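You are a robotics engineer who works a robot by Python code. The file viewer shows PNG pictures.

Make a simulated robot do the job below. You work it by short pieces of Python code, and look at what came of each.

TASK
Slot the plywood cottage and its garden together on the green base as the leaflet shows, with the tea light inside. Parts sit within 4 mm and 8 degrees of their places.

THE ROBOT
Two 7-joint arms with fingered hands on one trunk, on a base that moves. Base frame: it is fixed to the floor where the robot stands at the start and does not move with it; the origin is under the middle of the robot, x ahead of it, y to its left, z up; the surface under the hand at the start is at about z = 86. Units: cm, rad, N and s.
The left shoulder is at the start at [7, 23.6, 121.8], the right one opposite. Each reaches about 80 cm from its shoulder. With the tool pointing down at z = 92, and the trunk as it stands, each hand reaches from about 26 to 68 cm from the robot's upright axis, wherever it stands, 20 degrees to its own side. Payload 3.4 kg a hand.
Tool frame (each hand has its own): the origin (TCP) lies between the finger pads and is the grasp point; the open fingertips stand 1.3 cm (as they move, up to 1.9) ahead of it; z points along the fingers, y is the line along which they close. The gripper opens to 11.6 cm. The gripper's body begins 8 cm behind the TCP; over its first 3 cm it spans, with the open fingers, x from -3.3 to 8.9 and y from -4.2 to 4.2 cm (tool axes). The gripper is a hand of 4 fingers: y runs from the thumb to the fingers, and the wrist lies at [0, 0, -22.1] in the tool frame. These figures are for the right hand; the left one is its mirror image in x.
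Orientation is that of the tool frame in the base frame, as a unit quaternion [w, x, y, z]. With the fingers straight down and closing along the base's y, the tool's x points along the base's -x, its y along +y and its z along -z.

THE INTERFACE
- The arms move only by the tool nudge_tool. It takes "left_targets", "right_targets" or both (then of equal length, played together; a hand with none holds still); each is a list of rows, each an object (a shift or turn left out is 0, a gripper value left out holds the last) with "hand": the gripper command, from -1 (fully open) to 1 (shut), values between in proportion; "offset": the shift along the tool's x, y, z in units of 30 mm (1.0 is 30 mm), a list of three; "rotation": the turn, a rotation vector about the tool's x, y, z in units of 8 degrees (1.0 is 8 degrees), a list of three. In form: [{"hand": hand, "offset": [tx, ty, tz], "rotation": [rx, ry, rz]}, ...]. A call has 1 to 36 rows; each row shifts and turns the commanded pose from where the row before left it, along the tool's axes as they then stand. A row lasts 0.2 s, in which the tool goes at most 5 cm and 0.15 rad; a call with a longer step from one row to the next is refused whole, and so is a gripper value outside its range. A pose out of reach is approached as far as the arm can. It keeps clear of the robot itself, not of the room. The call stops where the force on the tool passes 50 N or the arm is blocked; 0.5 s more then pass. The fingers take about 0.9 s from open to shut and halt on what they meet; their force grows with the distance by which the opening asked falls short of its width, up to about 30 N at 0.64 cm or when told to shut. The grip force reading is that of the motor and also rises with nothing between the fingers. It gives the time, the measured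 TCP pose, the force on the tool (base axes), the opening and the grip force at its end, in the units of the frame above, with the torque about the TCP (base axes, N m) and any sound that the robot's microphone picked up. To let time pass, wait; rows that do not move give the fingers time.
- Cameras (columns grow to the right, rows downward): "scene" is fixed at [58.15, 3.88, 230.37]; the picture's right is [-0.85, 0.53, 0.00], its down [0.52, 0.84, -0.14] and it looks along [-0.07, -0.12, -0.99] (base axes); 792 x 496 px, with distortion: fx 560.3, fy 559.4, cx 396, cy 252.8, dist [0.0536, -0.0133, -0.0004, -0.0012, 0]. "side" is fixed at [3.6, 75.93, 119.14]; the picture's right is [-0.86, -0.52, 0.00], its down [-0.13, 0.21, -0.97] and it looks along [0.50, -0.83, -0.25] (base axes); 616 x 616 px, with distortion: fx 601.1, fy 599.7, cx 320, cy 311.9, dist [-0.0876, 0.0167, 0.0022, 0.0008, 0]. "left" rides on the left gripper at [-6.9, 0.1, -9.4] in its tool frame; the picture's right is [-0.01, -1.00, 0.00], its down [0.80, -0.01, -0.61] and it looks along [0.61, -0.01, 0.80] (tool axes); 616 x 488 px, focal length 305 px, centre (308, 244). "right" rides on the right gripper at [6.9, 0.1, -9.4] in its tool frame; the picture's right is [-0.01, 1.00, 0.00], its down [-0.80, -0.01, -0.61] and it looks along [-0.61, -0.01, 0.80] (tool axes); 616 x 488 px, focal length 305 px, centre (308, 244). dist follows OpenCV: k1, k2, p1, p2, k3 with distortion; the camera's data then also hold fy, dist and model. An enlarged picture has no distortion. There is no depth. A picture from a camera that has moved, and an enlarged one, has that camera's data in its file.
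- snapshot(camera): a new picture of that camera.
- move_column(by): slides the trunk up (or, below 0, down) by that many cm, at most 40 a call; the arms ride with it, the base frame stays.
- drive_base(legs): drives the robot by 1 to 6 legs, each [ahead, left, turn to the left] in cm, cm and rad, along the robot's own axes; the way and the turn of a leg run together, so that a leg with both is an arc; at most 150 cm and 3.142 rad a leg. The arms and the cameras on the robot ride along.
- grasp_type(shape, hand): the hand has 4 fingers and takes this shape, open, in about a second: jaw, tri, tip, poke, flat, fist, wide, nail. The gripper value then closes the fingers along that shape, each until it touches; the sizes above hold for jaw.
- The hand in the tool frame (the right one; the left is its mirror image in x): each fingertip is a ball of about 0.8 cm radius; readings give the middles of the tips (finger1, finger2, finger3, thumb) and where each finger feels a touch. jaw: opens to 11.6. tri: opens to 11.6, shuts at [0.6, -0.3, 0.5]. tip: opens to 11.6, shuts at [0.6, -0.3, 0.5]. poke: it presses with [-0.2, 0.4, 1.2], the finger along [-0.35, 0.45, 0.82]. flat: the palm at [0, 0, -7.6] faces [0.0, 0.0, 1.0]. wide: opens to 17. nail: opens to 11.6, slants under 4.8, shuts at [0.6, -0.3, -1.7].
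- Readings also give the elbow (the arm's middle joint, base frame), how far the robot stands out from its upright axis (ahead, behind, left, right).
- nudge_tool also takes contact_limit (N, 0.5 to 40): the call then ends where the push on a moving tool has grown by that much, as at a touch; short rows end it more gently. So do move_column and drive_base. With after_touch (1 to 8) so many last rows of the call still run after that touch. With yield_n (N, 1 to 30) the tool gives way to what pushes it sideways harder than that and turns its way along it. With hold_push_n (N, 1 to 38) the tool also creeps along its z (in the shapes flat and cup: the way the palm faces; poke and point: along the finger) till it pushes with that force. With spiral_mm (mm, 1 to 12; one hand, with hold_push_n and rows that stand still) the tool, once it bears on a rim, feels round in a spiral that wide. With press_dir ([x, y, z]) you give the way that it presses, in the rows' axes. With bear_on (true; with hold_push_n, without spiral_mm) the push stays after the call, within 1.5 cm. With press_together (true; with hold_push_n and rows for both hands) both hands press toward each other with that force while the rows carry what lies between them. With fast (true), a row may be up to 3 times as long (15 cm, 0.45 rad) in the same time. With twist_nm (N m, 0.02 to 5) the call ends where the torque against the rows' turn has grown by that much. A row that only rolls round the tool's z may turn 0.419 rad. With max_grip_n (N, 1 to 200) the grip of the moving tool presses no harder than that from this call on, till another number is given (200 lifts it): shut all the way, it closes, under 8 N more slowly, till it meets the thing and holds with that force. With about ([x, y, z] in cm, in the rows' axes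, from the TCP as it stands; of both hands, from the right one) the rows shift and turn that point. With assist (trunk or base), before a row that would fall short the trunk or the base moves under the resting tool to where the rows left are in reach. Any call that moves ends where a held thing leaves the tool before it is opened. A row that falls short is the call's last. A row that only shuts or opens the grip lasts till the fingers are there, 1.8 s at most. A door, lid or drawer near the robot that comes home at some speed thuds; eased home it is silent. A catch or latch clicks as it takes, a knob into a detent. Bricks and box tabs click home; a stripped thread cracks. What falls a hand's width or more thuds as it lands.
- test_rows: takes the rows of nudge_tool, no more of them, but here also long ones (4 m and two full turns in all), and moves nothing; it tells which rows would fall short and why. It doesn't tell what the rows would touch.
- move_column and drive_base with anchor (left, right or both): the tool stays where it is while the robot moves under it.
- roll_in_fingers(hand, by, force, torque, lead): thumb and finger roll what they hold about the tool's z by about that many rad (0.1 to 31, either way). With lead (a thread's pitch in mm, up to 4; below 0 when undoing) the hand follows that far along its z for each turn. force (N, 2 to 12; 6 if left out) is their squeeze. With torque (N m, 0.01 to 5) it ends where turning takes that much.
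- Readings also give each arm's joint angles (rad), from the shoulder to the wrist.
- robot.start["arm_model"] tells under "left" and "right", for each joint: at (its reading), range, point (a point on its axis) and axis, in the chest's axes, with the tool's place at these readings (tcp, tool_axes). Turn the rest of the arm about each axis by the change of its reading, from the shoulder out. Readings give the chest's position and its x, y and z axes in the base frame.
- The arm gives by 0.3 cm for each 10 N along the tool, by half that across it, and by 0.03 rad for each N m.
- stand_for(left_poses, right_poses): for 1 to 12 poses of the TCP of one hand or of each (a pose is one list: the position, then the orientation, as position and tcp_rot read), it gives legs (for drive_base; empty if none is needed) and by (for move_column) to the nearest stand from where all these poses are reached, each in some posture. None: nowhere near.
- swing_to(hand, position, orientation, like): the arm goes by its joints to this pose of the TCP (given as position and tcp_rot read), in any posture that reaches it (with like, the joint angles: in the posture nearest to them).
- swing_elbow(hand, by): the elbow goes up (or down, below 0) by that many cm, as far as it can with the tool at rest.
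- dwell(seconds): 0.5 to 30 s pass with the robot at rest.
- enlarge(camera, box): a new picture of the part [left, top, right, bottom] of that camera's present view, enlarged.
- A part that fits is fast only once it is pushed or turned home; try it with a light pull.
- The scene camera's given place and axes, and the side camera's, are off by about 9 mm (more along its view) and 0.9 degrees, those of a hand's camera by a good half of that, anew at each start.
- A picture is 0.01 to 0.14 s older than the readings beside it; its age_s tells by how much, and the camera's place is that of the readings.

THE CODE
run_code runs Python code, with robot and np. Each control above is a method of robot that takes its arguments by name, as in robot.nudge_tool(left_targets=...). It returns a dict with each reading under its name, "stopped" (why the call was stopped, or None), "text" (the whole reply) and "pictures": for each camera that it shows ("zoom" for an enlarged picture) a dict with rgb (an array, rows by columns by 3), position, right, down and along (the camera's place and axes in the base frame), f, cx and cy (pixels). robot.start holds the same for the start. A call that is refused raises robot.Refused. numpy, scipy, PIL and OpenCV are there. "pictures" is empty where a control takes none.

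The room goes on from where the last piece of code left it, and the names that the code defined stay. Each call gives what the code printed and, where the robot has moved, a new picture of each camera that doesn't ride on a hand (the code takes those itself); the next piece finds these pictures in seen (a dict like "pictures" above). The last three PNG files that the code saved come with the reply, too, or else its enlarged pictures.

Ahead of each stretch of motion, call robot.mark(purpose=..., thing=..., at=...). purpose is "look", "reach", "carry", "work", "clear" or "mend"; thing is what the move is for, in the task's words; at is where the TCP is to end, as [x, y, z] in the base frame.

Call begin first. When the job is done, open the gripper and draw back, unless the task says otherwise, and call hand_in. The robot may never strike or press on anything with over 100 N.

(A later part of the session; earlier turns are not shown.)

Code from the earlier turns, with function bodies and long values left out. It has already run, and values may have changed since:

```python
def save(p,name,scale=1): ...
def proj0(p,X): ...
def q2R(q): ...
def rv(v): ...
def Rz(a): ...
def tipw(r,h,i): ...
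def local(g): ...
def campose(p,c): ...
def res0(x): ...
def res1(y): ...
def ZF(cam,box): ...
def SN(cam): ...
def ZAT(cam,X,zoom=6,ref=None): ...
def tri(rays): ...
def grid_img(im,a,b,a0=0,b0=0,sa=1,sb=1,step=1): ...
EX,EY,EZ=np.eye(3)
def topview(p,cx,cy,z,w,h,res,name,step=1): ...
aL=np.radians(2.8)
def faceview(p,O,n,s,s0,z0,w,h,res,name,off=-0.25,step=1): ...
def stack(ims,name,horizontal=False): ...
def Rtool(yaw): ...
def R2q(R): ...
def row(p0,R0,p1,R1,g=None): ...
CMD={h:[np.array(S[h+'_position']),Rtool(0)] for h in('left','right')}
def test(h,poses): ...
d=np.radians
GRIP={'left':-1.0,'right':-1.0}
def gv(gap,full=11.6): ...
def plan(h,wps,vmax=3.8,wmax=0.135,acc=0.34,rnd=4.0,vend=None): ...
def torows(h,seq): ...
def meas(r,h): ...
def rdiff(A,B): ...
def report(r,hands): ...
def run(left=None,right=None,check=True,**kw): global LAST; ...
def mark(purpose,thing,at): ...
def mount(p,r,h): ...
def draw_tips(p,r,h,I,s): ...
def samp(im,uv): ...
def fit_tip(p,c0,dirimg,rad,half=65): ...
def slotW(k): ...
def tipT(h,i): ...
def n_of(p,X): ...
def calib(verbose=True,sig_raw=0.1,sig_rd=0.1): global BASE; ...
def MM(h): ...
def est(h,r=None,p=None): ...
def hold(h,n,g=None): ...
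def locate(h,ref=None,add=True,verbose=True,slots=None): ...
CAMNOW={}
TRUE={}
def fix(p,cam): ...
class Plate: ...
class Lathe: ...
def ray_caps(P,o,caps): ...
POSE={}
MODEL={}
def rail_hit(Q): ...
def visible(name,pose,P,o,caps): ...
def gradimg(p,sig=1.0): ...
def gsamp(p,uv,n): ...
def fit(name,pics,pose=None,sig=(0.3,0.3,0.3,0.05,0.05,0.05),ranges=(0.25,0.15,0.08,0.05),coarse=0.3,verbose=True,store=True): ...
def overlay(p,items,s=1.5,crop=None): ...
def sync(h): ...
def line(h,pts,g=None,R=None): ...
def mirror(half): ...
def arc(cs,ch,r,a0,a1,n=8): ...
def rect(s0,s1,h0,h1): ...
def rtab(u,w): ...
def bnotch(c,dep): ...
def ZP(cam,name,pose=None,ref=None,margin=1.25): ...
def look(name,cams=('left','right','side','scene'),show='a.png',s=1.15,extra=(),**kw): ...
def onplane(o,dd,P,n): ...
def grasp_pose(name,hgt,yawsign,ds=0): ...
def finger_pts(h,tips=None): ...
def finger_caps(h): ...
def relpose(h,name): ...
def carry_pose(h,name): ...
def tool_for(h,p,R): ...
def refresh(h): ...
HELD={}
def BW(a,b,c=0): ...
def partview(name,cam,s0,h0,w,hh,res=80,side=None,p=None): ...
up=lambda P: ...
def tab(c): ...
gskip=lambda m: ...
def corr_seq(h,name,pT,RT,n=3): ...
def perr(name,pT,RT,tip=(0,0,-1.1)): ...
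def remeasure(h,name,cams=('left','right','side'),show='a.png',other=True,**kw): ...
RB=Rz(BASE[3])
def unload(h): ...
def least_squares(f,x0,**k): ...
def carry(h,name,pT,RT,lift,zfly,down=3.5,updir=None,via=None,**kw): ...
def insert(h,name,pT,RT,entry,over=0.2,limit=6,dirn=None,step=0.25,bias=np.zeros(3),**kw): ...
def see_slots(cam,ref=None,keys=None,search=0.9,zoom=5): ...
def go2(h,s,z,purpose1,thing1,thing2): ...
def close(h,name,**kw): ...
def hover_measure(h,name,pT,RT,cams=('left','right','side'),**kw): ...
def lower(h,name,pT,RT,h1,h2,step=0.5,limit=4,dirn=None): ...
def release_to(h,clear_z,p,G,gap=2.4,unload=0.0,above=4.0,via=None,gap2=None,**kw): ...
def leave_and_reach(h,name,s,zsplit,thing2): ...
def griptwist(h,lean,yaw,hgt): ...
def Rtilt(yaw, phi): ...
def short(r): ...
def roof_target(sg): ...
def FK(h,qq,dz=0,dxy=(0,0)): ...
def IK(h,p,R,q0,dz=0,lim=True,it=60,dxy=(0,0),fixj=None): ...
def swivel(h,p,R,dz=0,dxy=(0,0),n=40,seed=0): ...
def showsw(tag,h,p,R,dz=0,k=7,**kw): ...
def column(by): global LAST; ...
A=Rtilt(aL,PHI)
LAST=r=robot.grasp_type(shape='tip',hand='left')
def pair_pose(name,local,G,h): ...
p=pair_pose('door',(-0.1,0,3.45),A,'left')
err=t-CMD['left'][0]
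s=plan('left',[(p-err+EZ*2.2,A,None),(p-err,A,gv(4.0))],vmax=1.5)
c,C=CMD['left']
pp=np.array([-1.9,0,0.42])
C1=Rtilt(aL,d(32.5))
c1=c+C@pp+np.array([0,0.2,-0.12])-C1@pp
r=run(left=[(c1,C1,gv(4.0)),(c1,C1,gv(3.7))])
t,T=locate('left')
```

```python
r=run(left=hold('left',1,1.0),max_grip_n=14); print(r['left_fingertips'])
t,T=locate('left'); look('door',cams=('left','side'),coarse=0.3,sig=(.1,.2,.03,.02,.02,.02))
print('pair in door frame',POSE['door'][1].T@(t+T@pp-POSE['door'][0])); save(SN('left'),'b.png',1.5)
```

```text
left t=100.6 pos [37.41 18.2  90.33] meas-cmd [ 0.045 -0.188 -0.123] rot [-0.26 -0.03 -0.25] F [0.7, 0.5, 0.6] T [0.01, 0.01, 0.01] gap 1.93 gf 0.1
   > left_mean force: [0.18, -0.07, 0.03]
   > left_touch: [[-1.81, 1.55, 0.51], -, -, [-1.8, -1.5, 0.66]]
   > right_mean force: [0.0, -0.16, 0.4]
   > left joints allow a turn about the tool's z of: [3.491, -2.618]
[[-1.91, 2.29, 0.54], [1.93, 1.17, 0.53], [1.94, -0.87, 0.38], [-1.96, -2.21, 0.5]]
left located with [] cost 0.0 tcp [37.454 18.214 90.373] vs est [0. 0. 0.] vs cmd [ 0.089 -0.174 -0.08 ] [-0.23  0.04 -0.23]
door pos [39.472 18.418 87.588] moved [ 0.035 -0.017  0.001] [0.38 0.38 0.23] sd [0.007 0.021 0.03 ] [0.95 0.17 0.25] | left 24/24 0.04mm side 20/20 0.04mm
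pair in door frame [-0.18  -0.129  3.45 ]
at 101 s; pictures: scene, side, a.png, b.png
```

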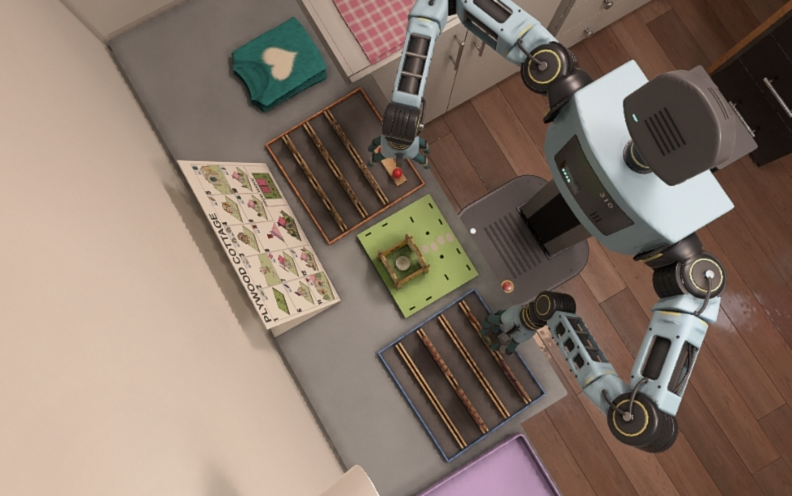

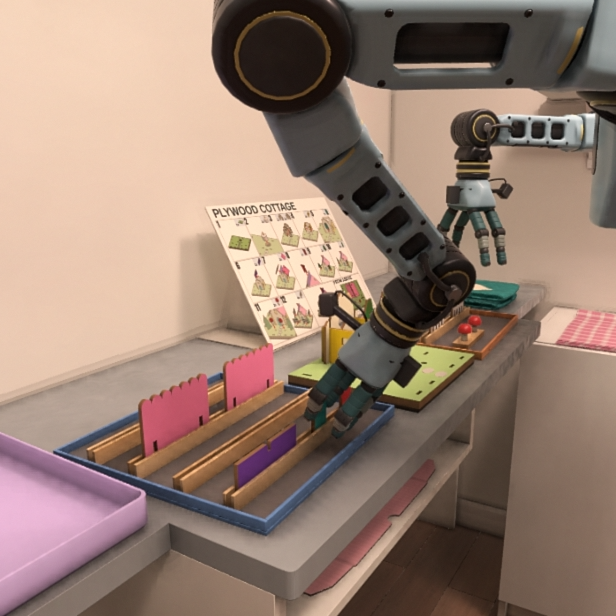

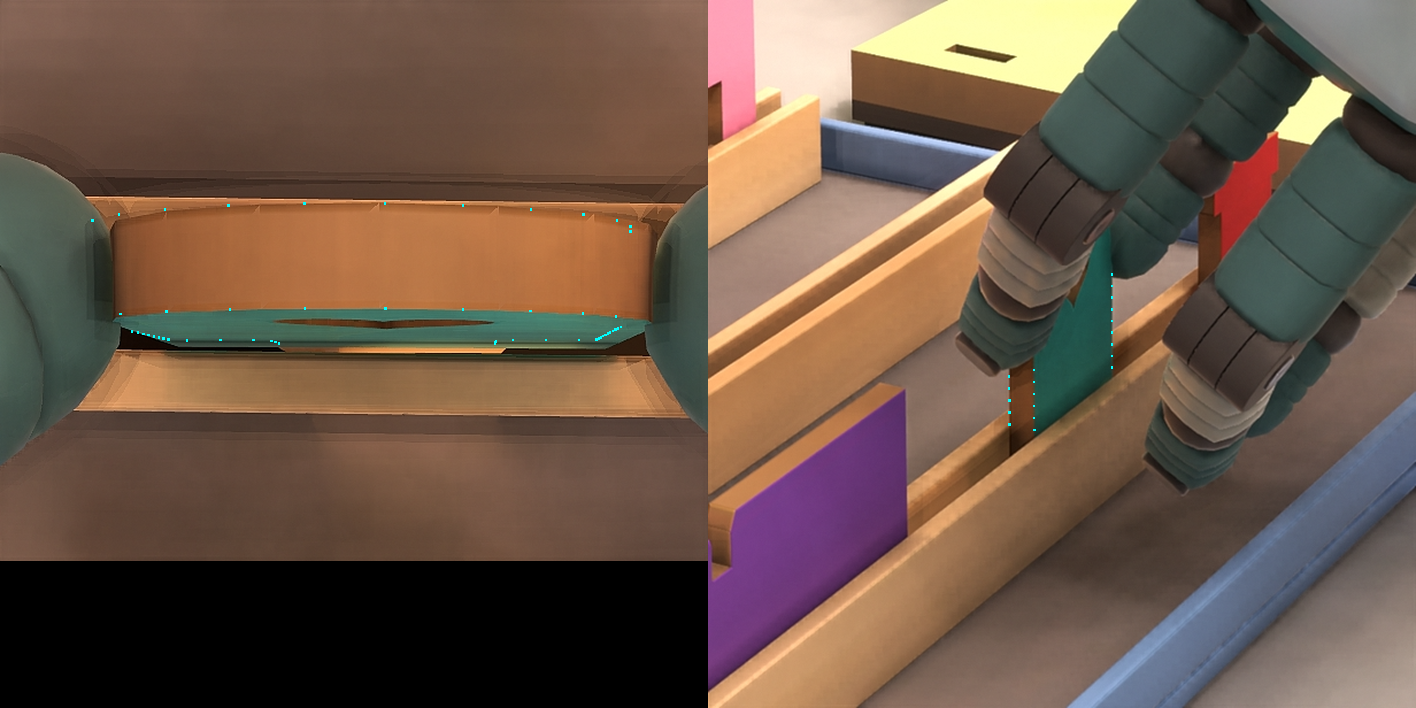

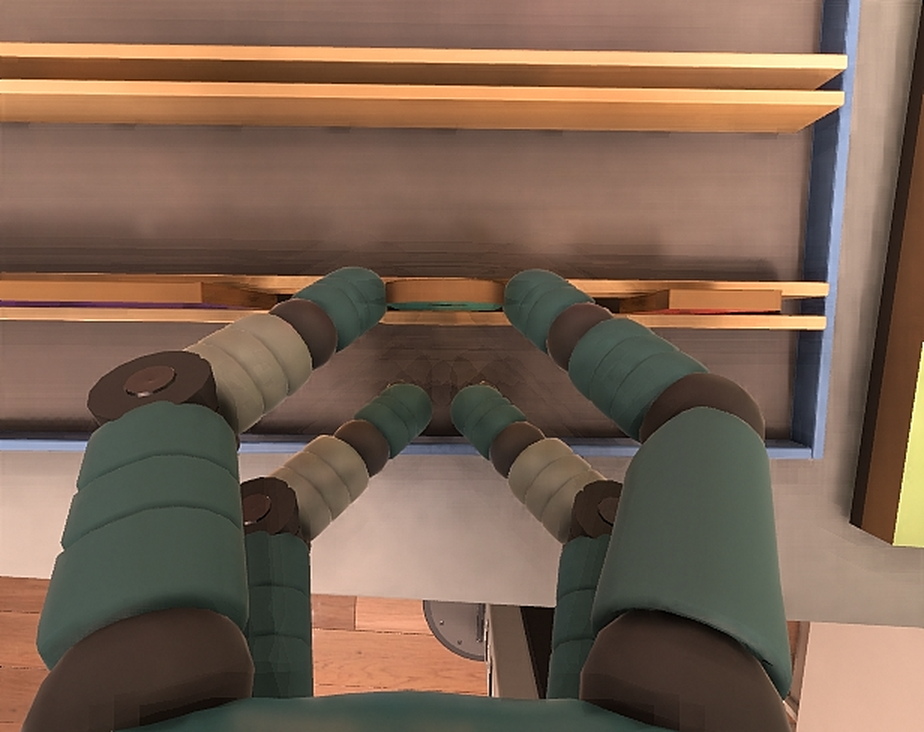

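```python
r=run(left=hold('left',3,1.0)); print(r['left_fingertips'])
save(SN('left'),'b.png',1.5)
```

```text
left t=101.7 pos [37.53 18.3  90.5 ] meas-cmd [ 0.165 -0.088  0.047] rot [-0.3  -0.03 -0.14] F [0.6, -0.4, 2.6] T [0.0, -0.05, 0.02] gap 1.63 gf 14.1
   > left_mean force: [-0.05, 0.14, 1.12]
   > left_touch: [[-1.82, 1.34, 0.39], -, -, [-1.77, -1.4, 0.35]]
   > right_mean force: [0.24, -0.28, -0.02]
   > left joints allow a turn about the tool's z of: [3.491, -2.618]
[[-1.95, 1.77, 0.42], [1.87, 0.55, 0.36], [1.88, -0.37, 0.45], [-1.88, -1.62, 0.23]]
at 102 s; pictures: scene, side, b.png
```

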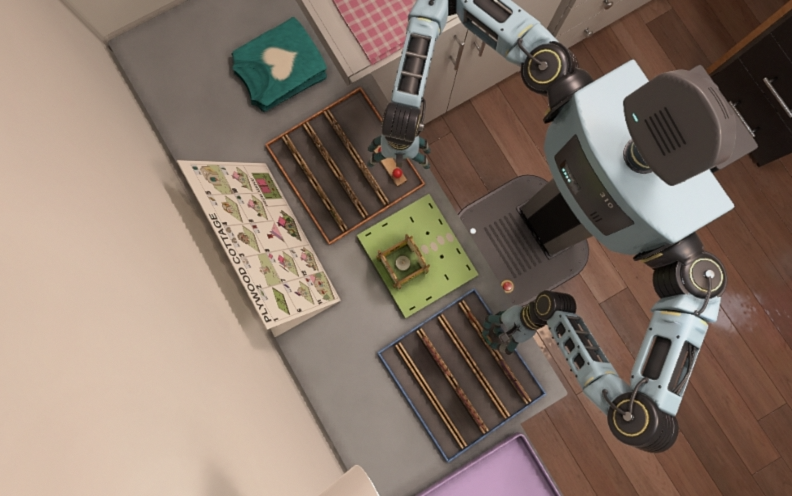

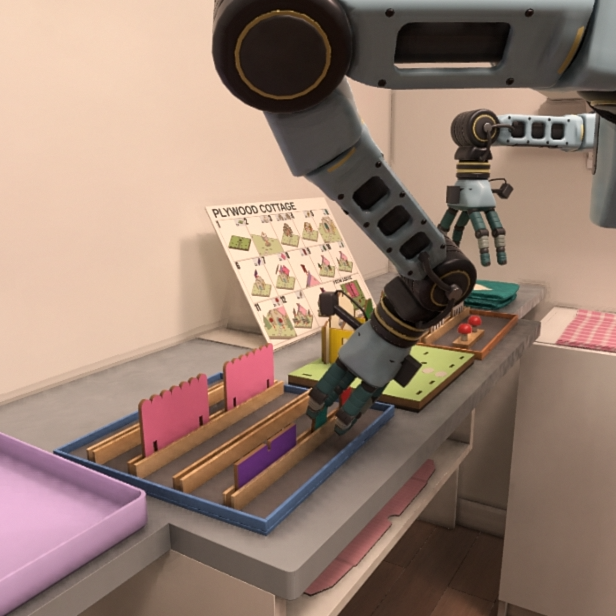

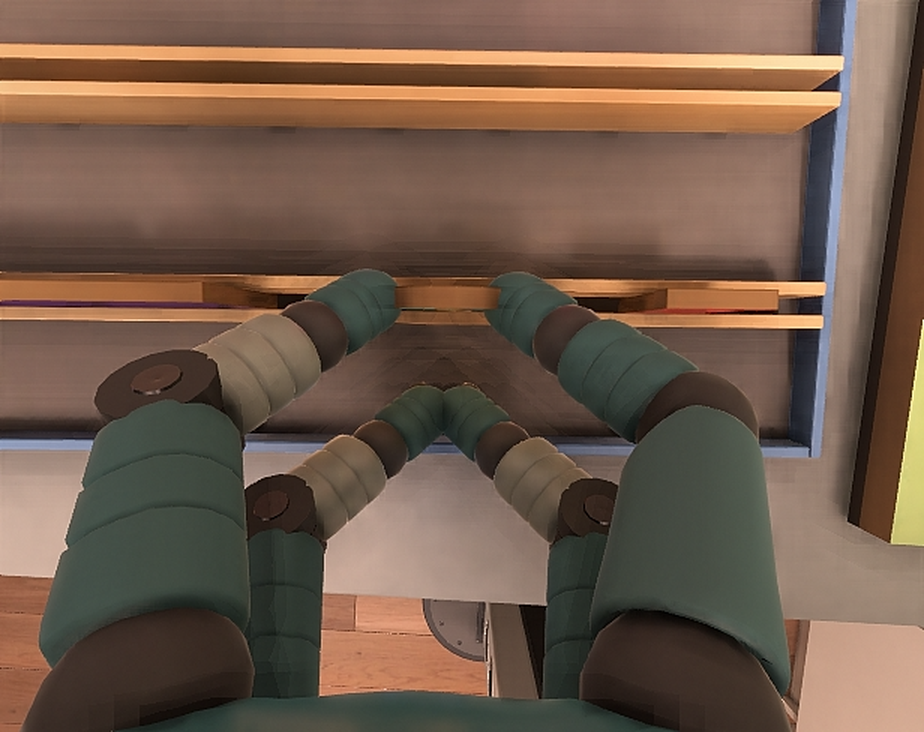

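```python
t,T=locate('left'); look('door',cams=('left','side'),coarse=0.3,sig=(.1,.2,.03,.02,.03,.02),show=None)
HELD['left']=relpose('left','door'); print(HELD['left'][0],POSE['door'][1].T@(t+T@pp-POSE['door'][0]))
c,C=CMD['left']; tp,TT=tool_for('left',BW(-6.0,0,2.4),RB)
mark('carry','door',tp)
s=plan('left',[(c+EZ*3,C,None),(c+EZ*7,None,None),(tp+np.array([-2.5,2,3]),TT,None),(tp,TT,None)],rnd=3,vmax=3.2)
r=run(left=s,max_grip_n=7); print(r['left_fingertips'],r['left_joint angles'])
locate('left'); locate('right',add=False); carry_pose('left','door')
look('door',cams=('left','right','side'),coarse=0.4,sig=(.2,.2,.2,.05,.1,.05),ranges=(.15,.15,.1,.08,.05)); HELD['left']=relpose('left','door'); perr('door',BW(-5,0),RB)
```

```text
left located with [] cost 0.0 tcp [37.508 18.231 90.472] vs est [0. 0. 0.] vs cmd [ 0.143 -0.158  0.019] [-0.26 -0.05 -0.17]
door pos [39.54  18.301 87.591] moved [ 0.001 -0.143  0.001] [ 0.73 -1.9  -0.79] sd [0.01  0.027 0.03 ] [1.04 0.21 0.32] | left 14/14 0.01mm side 22/22 0.15mm
[-0.164 -0.009  3.523] [-0.069  0.05   3.554]
left t=103.0 pos [37.62 18.26 93.94] meas-cmd [-2.329 27.426  0.653] rot [ 0.44 -2.05  2.58] F [-1.0, 0.1, -0.6] T [-0.03, -0.01, -0.04] gap 0.15 gf 0.1
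STOPPED: stopped in row 5 (left hand): the held thing left the tool; the commanded pose is now the measured one
   > left joints allow a turn about the tool's z of: [3.491, -2.967]
   > stopped in row 5 (left hand): the held thing left the tool; the commanded pose is now the measured one
[[-1.95, 1.05, 0.38], [1.83, 0.77, 0.57], [1.95, -0.6, 0.59], [-1.89, -1.11, 0.41]] [1.689, 0.878, -2.419, 2.44, -2.752, 1.213, 0.426]
left located with ['fLo', 'sLf'] cost 0.3 tcp [37.576 18.245 93.994] vs est [-0.044 -0.     0.015] vs cmd [-2.373 27.411  0.708] [ 0.42 -1.91  2.6 ]
right located with ['fLi', 'tR', 'door', 'sRf', 'sRb'] cost 0.9 tcp [ 36.979 -30.129 104.158] vs est [-0.068  0.013 -0.016] vs cmd [-0.021 -0.129  0.158] [-0.09 -0.17 -0.26]
door pos [39.292 18.184 91.174] moved [-0.224 -0.068  0.079] [-1.52  2.54 -3.03] sd [0.051 0.109 0.106] [1.79 1.07 0.73] | left 4/8 0.09mm side 18/52 0.16mm
door error (normal, along, up) [-3.63  27.369  3.244] deg (roll, lean, yaw) [-1.1   0.6  -0.44]
at 103 s; pictures: scene, side, a.png
```

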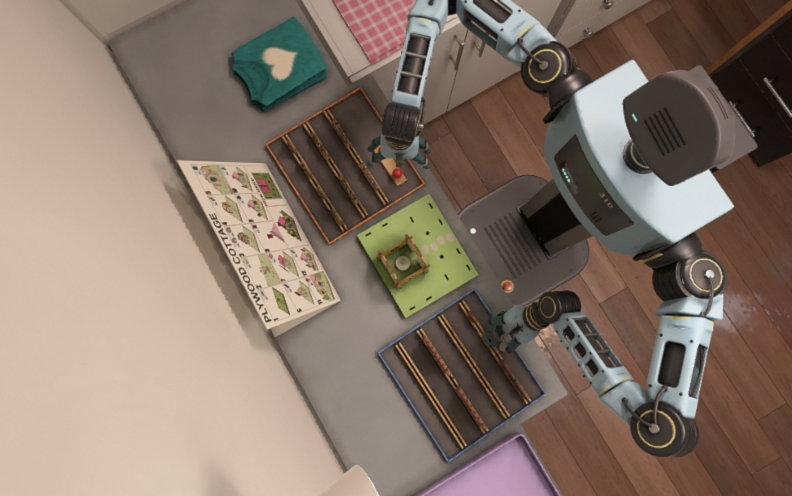

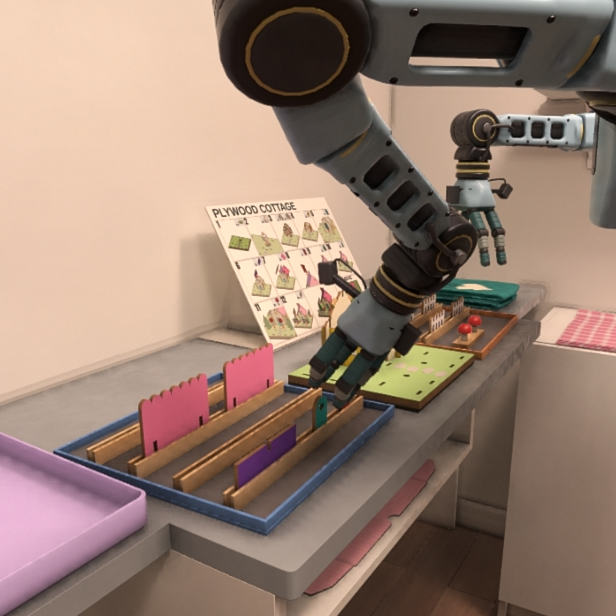

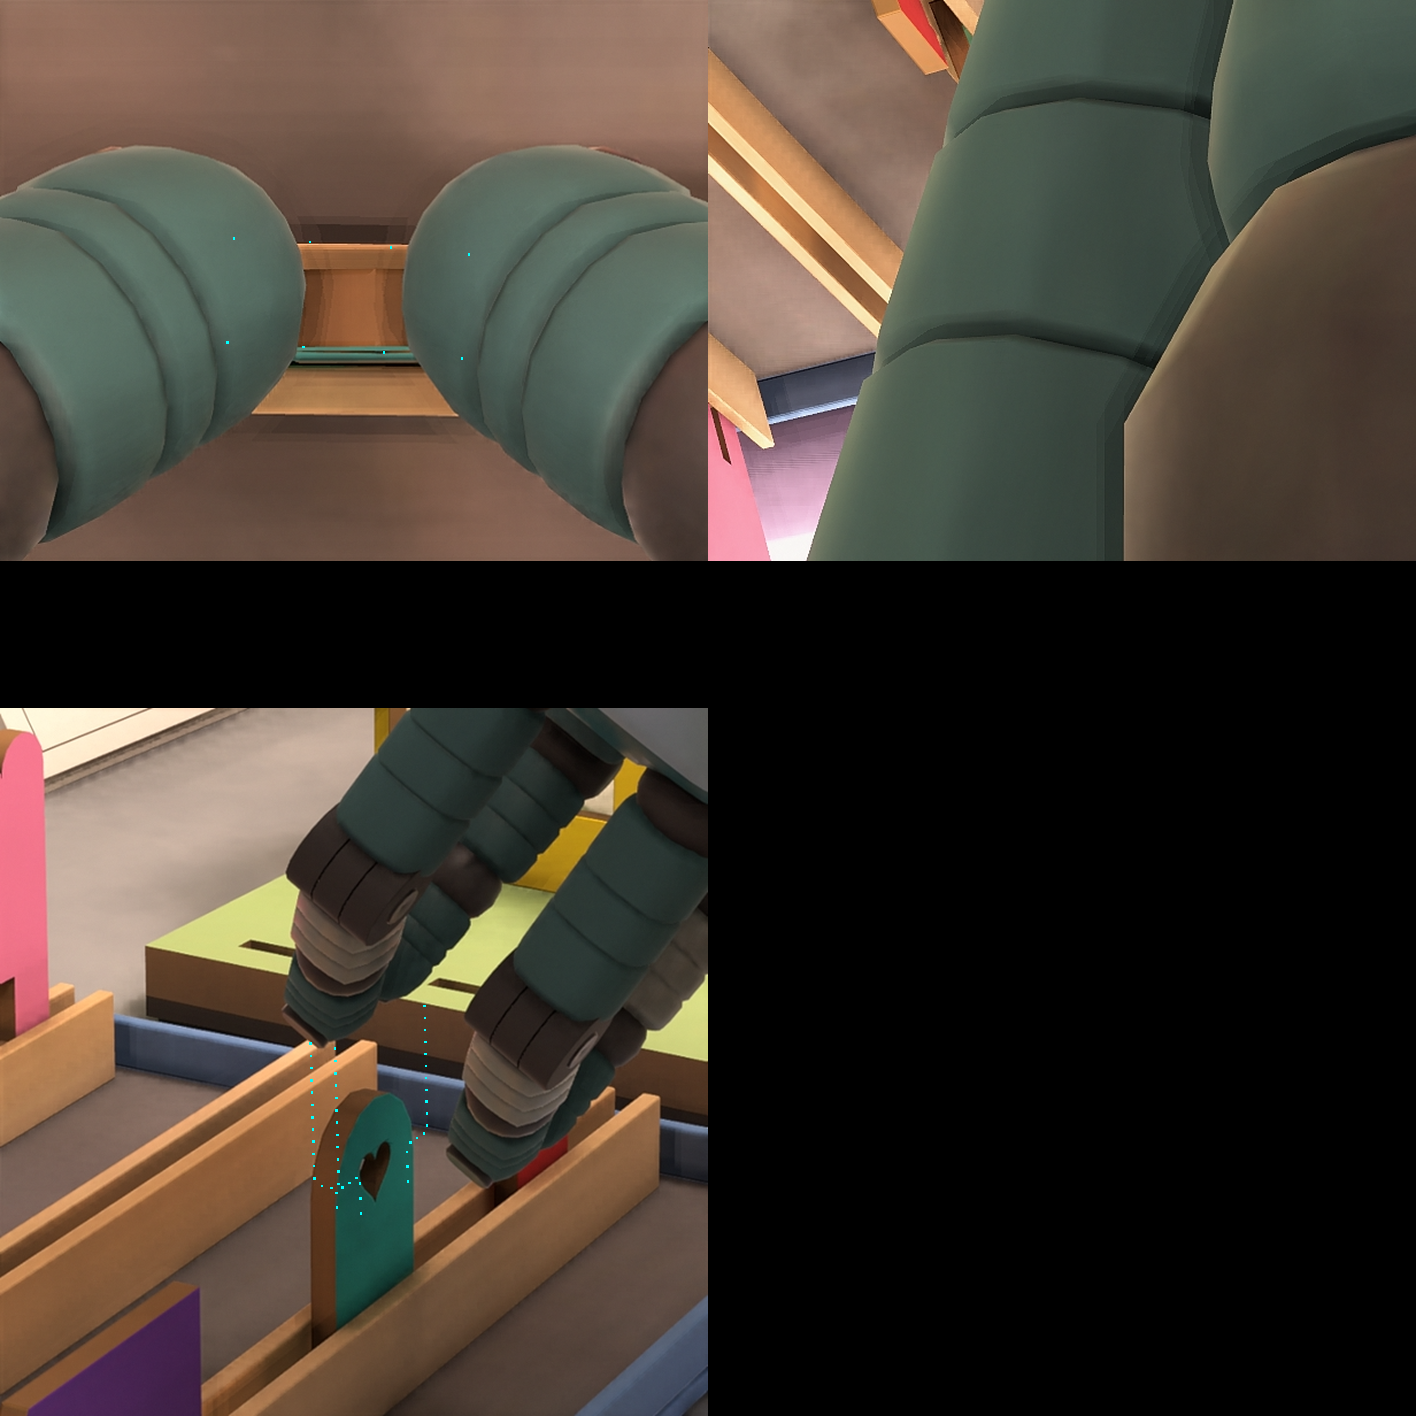

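```python
def sync6(h):
    t,T=TRUE[h]; CMD[h]=[t.copy(),T.copy()]
sync6('left')
POSE['door']=(np.array([39.47,18.35,87.62]),Rz(aL)); look('door',cams=('left','side'),coarse=0.3,sig=(.05,.2,.03,.01,.02,.01),show='b.png')
A=Rtilt(aL,d(27)); p=pair_pose('door',(-0.1,0,2.7),A,'left'); print(p)
mark('mend','door',p)
s=hold('left',1,gv(4.0)); GRIP['left']=gv(4.0)
s+=plan('left',[(p+EZ*2.5,A,None),(p,A,None)],vmax=1.3)
r=run(left=s); print(r['left_joint angles'])
t,T=locate('left'); 
def locate_on(h,names,sig=(.1,.1,.1,.002,.002,.002),verbose=True):
    """refine the hand pose on parts whose poses are known"""
    t,T=TRUE[h]; m,Mr=MM(h); v=np.zeros(6); t0,T0=t.copy(),T.copy(); caps=finger_caps('left')+finger_caps('right')
    pics=[(k,ZP(h,k,margin=1.4)) for k in names]; pics=[(k,p) for k,p in pics if p is not None]
    def setp(p,v):
        tt=t0+v[:3]; TT=rv(v[3:])@T0; p['position']=tt+TT@m; p['right'],p['down'],p['along']=(TT@Mr).T; return tt,TT
    for rg in(0.22,0.18,0.12,0.08,0.05):
        obs=[]
        for k,p in pics:
            setp(p,v); tk,Rk=POSE[k]; P=tk+MODEL[k].pts@Rk.T; Tn=MODEL[k].tan@Rk.T; Hh,W=p['rgb'].shape[:2]
            uv=proj0(p,P); dz=(P-p['position'])@p['along']; e=proj0(p,P+Tn*0.01)-uv; ln=np.linalg.norm(e,axis=1); ppc=p['f']/dz
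            idx=np.where((dz>1)&(uv[:,0]>6)&(uv[:,0]<W-6)&(uv[:,1]>6)&(uv[:,1]<Hh-6)&(ln>0.0025*ppc))[0]
            if len(idx): idx=idx[visible(k,POSE[k],P[idx],p['position'],caps)]
            if not len(idx): continue
            e=e[idx]/ln[idx,None]; n=np.c_[-e[:,1],e[:,0]]; uv=uv[idx]; ppc=ppc[idx]
            o=np.linspace(-rg,rg,41); G=gsamp(p,uv[:,None]+n[:,None]*(o[None]*ppc[:,None])[...,None],n)
            pk=np.zeros_like(G,bool); pk[:,1:-1]=(G[:,1:-1]>=G[:,:-2])&(G[:,1:-1]>G[:,2:])&(G[:,1:-1]>1.6)
            kk=np.argmax(pk*np.minimum(G,12)*np.exp(-(o/rg)**2),1); good=pk[np.arange(len(kk)),kk]
            if good.any(): obs.append((p,P[idx][good],(uv+n*(o[kk]*ppc)[:,None])[good],n[good],ppc[good],0.025*max(1,np.sqrt(good.sum()/20))))
        def res(v):
            out=[v/np.array(sig)]
            for p,P,qq,n,ppc,s_ in obs:
                setp(p,v); e=((proj0(p,P)-qq)*n).sum(1)/ppc; out.append(e/np.sqrt(1+abs(e)/(rg*.25))/s_)
            return np.concatenate(out)
        so=least_squares(res,v,x_scale=[1,1,1,.02,.02,.02]); v=so.x
    t=t0+v[:3]; T=rv(v[3:])@T0; CAMNOW[h]=(LAST['clock'],t+T@m,T@Mr); TRUE[h]=(t,T)
    if verbose: print(h,'on parts: moved',v[:3],np.degrees(v[3:]).round(2),'n',[len(o[1]) for o in obs],'cost %.1f'%so.cost,'tcp',t,'vs cmd',t-CMD[h][0])
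    return t,T
t,T=locate_on('left',['door','chim','ridge'])
print('pair in door frame',POSE['door'][1].T@(t+T@pp-POSE['door'][0])); overlay(SN('left'),['door','chim','ridge'],2).save('a.png')
```

```text
door pos [39.472 18.217 87.62 ] moved [-0.009 -0.133  0.   ] [-0.01 -0.13  0.59] sd [0.025 0.042 0.019] [0.55 0.45 0.35] | left 2/2 0.02mm side 51/51 0.10mm
[37.484 18.119 89.832]
left t=105.8 pos [37.4  18.02 89.87] meas-cmd [-0.084 -0.099  0.038] rot [ 0.01 -0.32  0.15] F [0.6, -0.5, 0.5] T [-0.01, -0.06, 0.0] gap 4.0 gf 0.1
   > left joints allow a turn about the tool's z of: [3.491, -3.142]
[1.442, 0.906, -2.244, 2.306, -2.728, 1.173, 0.295]
left located with [] cost 0.0 tcp [37.439 18.007 89.867] vs est [0. 0. 0.] vs cmd [-0.046 -0.113  0.035] [-0.01 -0.25  0.1 ]
left on parts: moved [-0.011  0.128 -0.059] [0.01 0.   0.02] n [18, 56, 72] cost 2.9 tcp [37.427 18.135 89.808] vs cmd [-0.057  0.015 -0.023]
pair in door frame [-0.158  0.023  2.685]
at 106 s; pictures: scene, side, b.png, a.png
```

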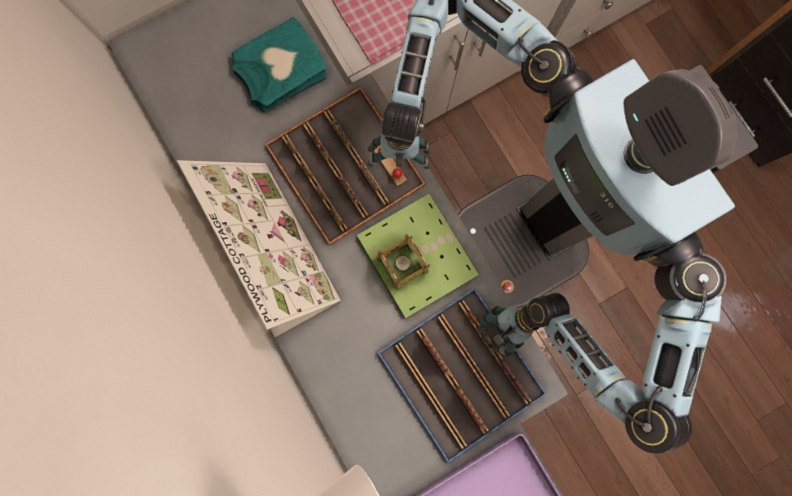

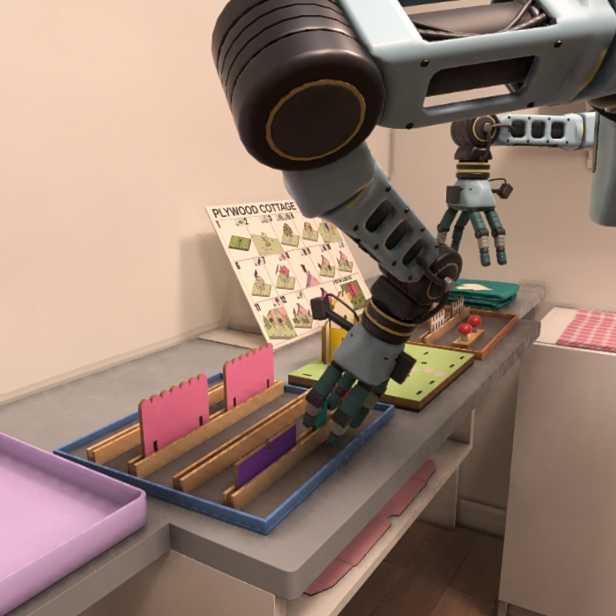

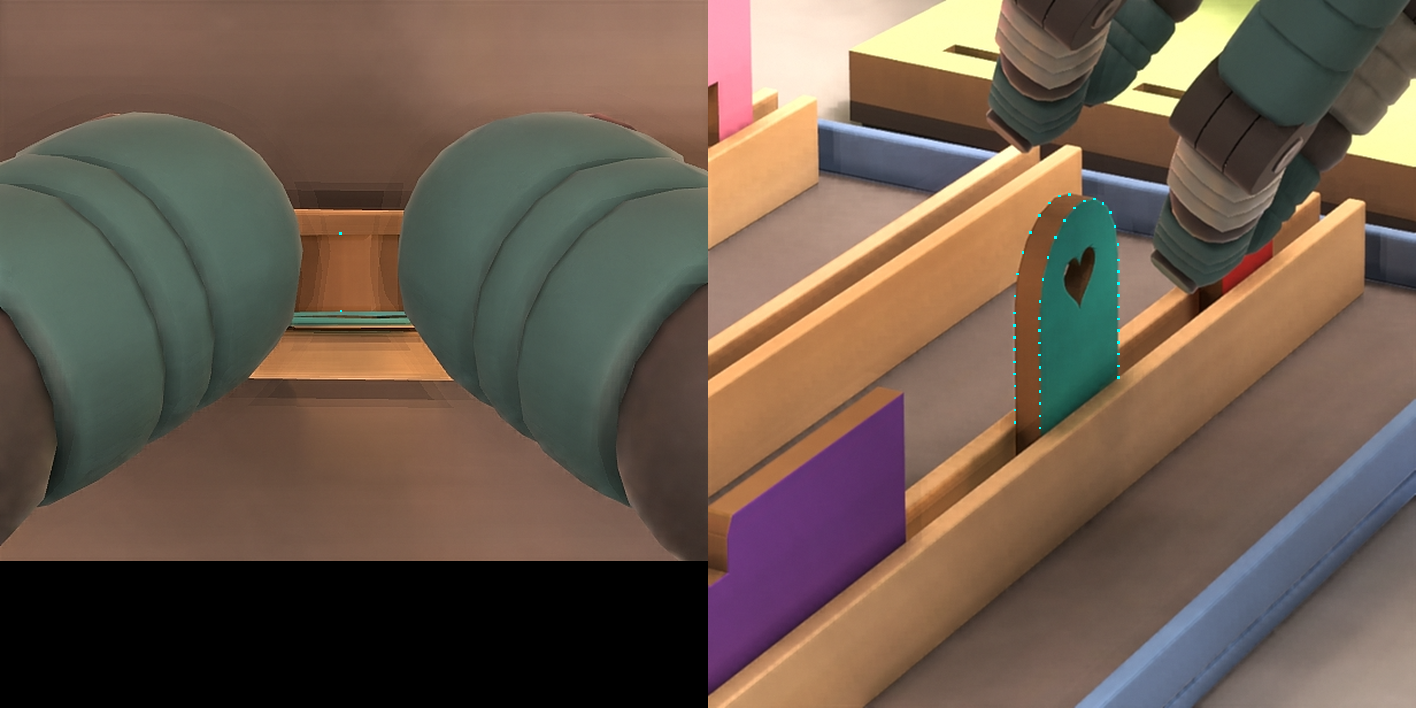

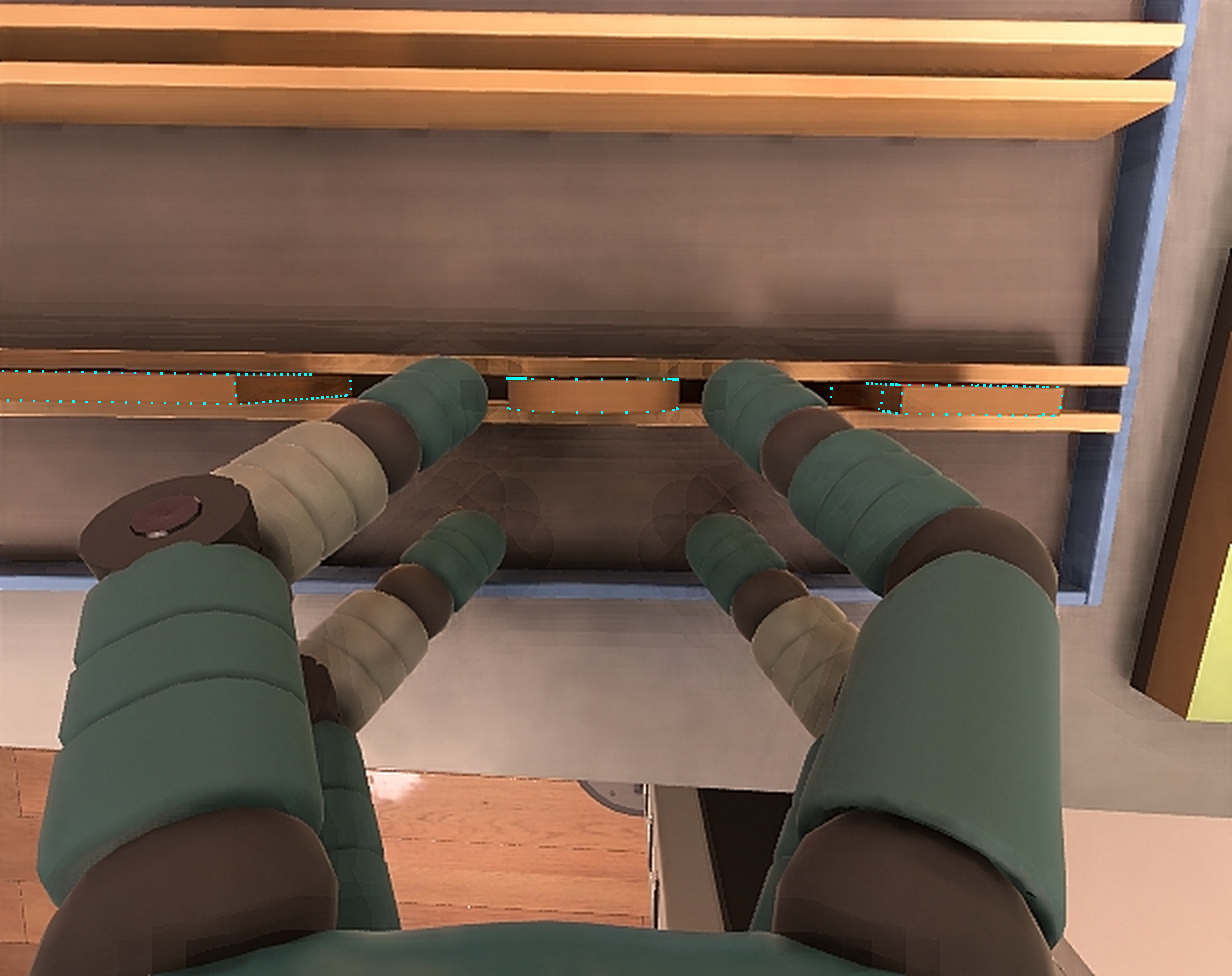

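```python
mark('mend','door',CMD['left'][0])
r=run(left=hold('left',4,1.0),max_grip_n=6); print(r['left_fingertips'])
t,T=locate('left'); t,T=locate_on('left',['chim','ridge'])
look('door',cams=('left','side'),coarse=0.2,sig=(.1,.15,.03,.02,.03,.02)); HELD['left']=relpose('left','door')
print('pair in door frame',POSE['door'][1].T@(t+T@pp-POSE['door'][0]),rdiff(POSE['door'][1],Rz(aL)))
```

```text
left t=107.6 pos [37.39 18.   89.87] meas-cmd [-0.094 -0.119  0.038] rot [ 0.01 -0.32  0.15] F [-0.6, -0.3, -0.5] T [0.01, -0.03, -0.02] gap 1.84 gf 0.1
   > left_mean force: [0.02, -0.18, -0.04]
   > left_touch: [[-1.91, 1.43, 0.58], -, -, [-1.85, -1.52, 0.52]]
   > right_mean force: [0.04, -0.24, 0.13]
   > left joints allow a turn about the tool's z of: [3.491, -3.142]
[[-1.93, 2.32, 0.44], [1.87, 0.74, 0.51], [2.01, -0.63, 0.53], [-1.9, -2.2, 0.52]]
left located with [] cost 0.0 tcp [37.428 17.991 89.862] vs est [0. 0. 0.] vs cmd [-0.056 -0.128  0.03 ] [-0.01 -0.25  0.1 ]
left on parts: moved [-0.017  0.118 -0.059] [ 0.01 -0.01  0.02] n [67, 67] cost 2.3 tcp [37.411 18.109 89.803] vs cmd [-0.073 -0.01  -0.028]
door pos [39.467 18.236 87.623] moved [0.    0.02  0.002] [-0.01  0.1   0.24] sd [0.032 0.071 0.03 ] [1.1 0.7 0.3] | left 18/18 0.03mm side 11/11 0.07mm
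pair in door frame [-0.177 -0.021  2.677] [-0.021 -0.032  0.829]
at 108 s; pictures: scene, side, a.png
```

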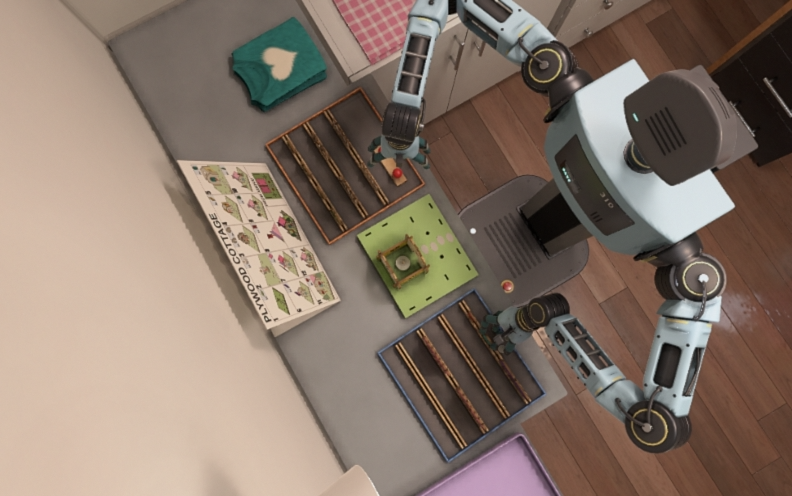

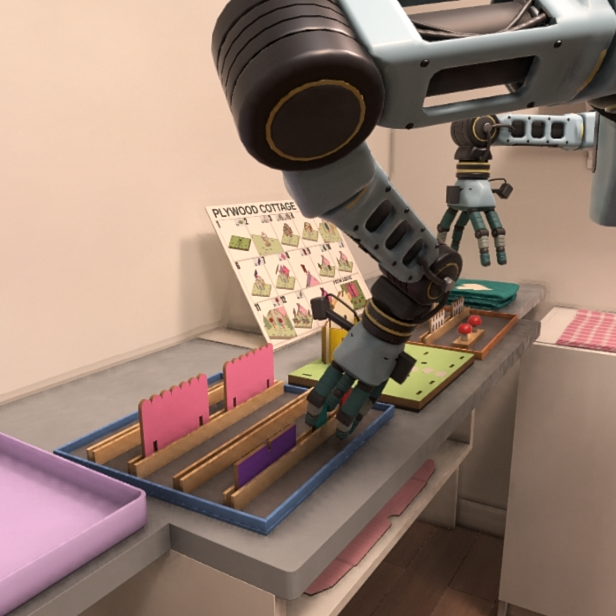

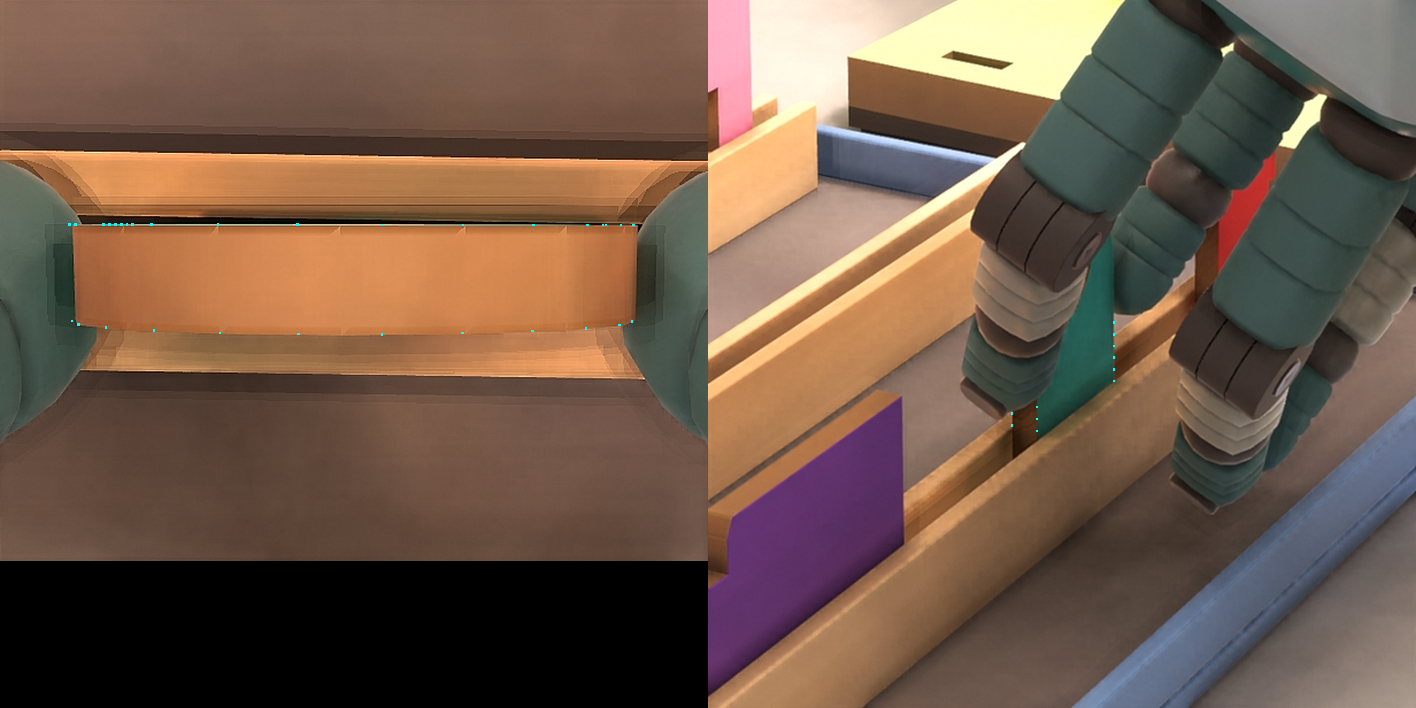

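```python
r=run(left=hold('left',3,1.0)); print(r['left_fingertips'])
t,T=locate('left'); t,T=locate_on('left',['chim','ridge'])
look('door',cams=('left','side'),coarse=0.2,sig=(.1,.15,.03,.02,.03,.02)); HELD['left']=relpose('left','door')
print('pair in door frame',POSE['door'][1].T@(t+T@pp-POSE['door'][0]),rdiff(POSE['door'][1],Rz(aL)))
```

```text
left t=108.4 pos [37.39 18.   89.87] meas-cmd [-0.094 -0.119  0.038] rot [ 0.01 -0.32  0.15] F [-0.1, -0.6, 0.3] T [0.0, 0.0, 0.0] gap 1.58 gf 6.4
   > left_mean force: [0.36, -0.11, 0.17]
   > left_touch: [[-1.88, 1.47, 0.54], -, -, [-1.87, -1.48, 0.4]]
   > right_mean force: [0.14, 0.02, 0.11]
   > left joints allow a turn about the tool's z of: [3.491, -3.142]
[[-1.93, 2.1, 0.53], [1.91, 0.58, 0.59], [1.89, -0.56, 0.5], [-1.85, -2.06, 0.44]]
left located with [] cost 0.0 tcp [37.428 17.991 89.862] vs est [0. 0. 0.] vs cmd [-0.056 -0.128  0.03 ] [-0.01 -0.25  0.1 ]
left on parts: moved [-0.016  0.115 -0.069] [ 0.01 -0.02  0.02] n [72, 71] cost 2.5 tcp [37.412 18.106 89.793] vs cmd [-0.072 -0.013 -0.038]
door pos [39.443 18.221 87.623] moved [-0.016 -0.01   0.   ] [-0.1   0.32 -0.09] sd [0.029 0.068 0.03 ] [1.09 0.65 0.26] | left 18/18 0.00mm side 11/12 0.05mm
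pair in door frame [-0.166 -0.016  2.667] [-0.139  0.281  0.734]
at 108 s; pictures: scene, side, a.png
```

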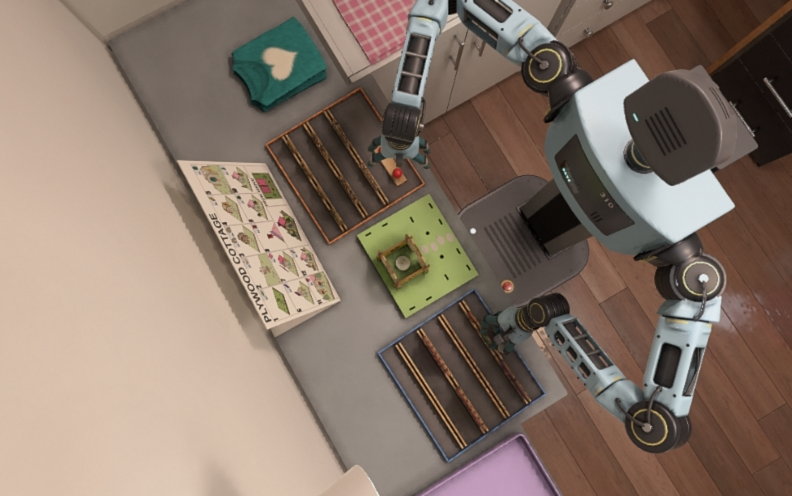

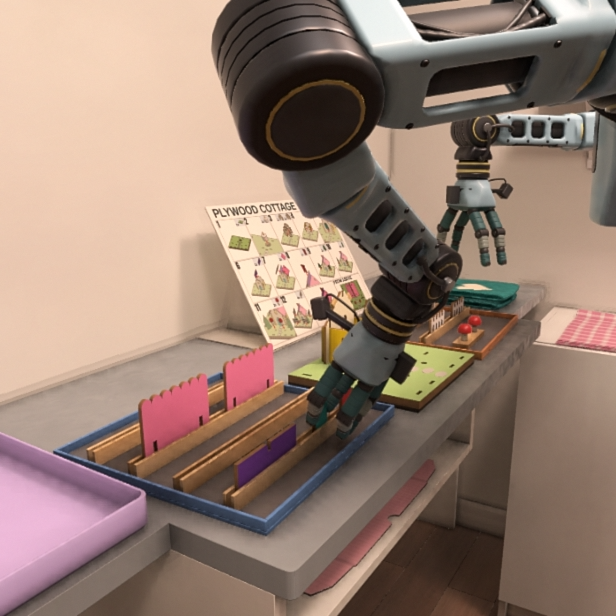

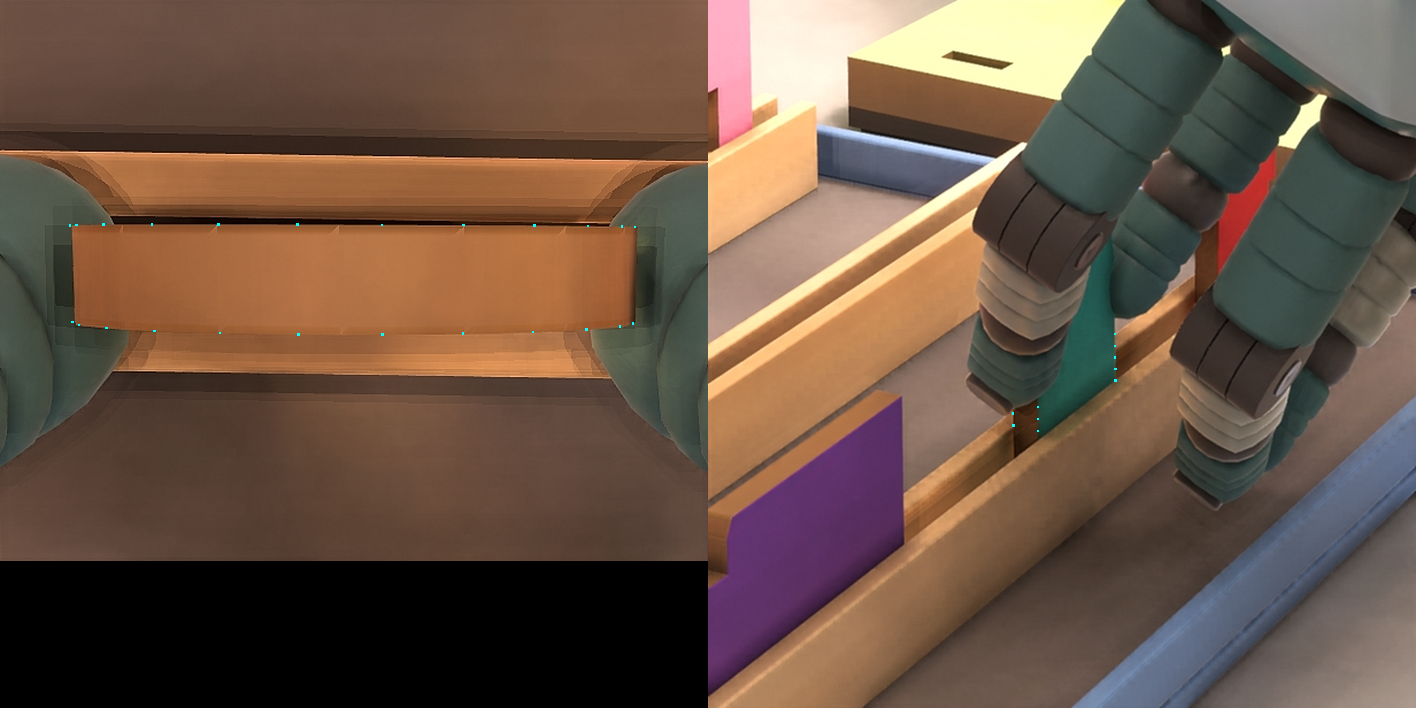

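```python
c,C=CMD['left']; mark('carry','door',c+EZ*1.5)
r=run(left=line('left',[c+EZ*z for z in(0.4,1.0,1.5)])); print(r['left_fingertips'])
t,T=locate('left'); t,T=locate_on('left',['chim','ridge']); carry_pose('left','door')
look('door',cams=('left','side'),coarse=0.2,sig=(.1,.15,.15,.02,.03,.02)); HELD['left']=relpose('left','door')
print('pair in door frame',POSE['door'][1].T@(t+T@pp-POSE['door'][0]),rdiff(POSE['door'][1],Rz(aL)))
```

```text
left t=109.5 pos [37.42 18.08 91.32] meas-cmd [-0.064 -0.039 -0.012] rot [-0.1  -0.32  0.12] F [0.3, -0.2, 0.2] T [0.01, 0.01, 0.0] gap 1.58 gf 5.8
   > left_touch: [[-1.98, 1.47, 0.54], -, -, [-1.88, -1.52, 0.45]]
   > left joints allow a turn about the tool's z of: [3.491, -3.316]
[[-1.93, 2.1, 0.53], [1.91, 0.58, 0.59], [1.89, -0.56, 0.5], [-1.85, -2.06, 0.44]]
left located with [] cost 0.0 tcp [37.42  18.047 91.288] vs est [0. 0. 0.] vs cmd [-0.064 -0.072 -0.044] [-0.1  -0.21  0.08]
left on parts: moved [-0.004  0.065 -0.006] [ 0.01 -0.01 -0.01] n [70, 83] cost 1.4 tcp [37.416 18.112 91.282] vs cmd [-0.068 -0.007 -0.049]
door pos [39.468 18.191 89.126] moved [ 0.013 -0.028  0.016] [-0.18 -0.27  0.01] sd [0.006 0.023 0.019] [0.64 0.14 0.23] | left 24/24 0.02mm side 35/35 0.05mm
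pair in door frame [-0.174  0.009  2.652] [-0.387  0.037  0.692]
at 109 s; pictures: scene, side, a.png
```

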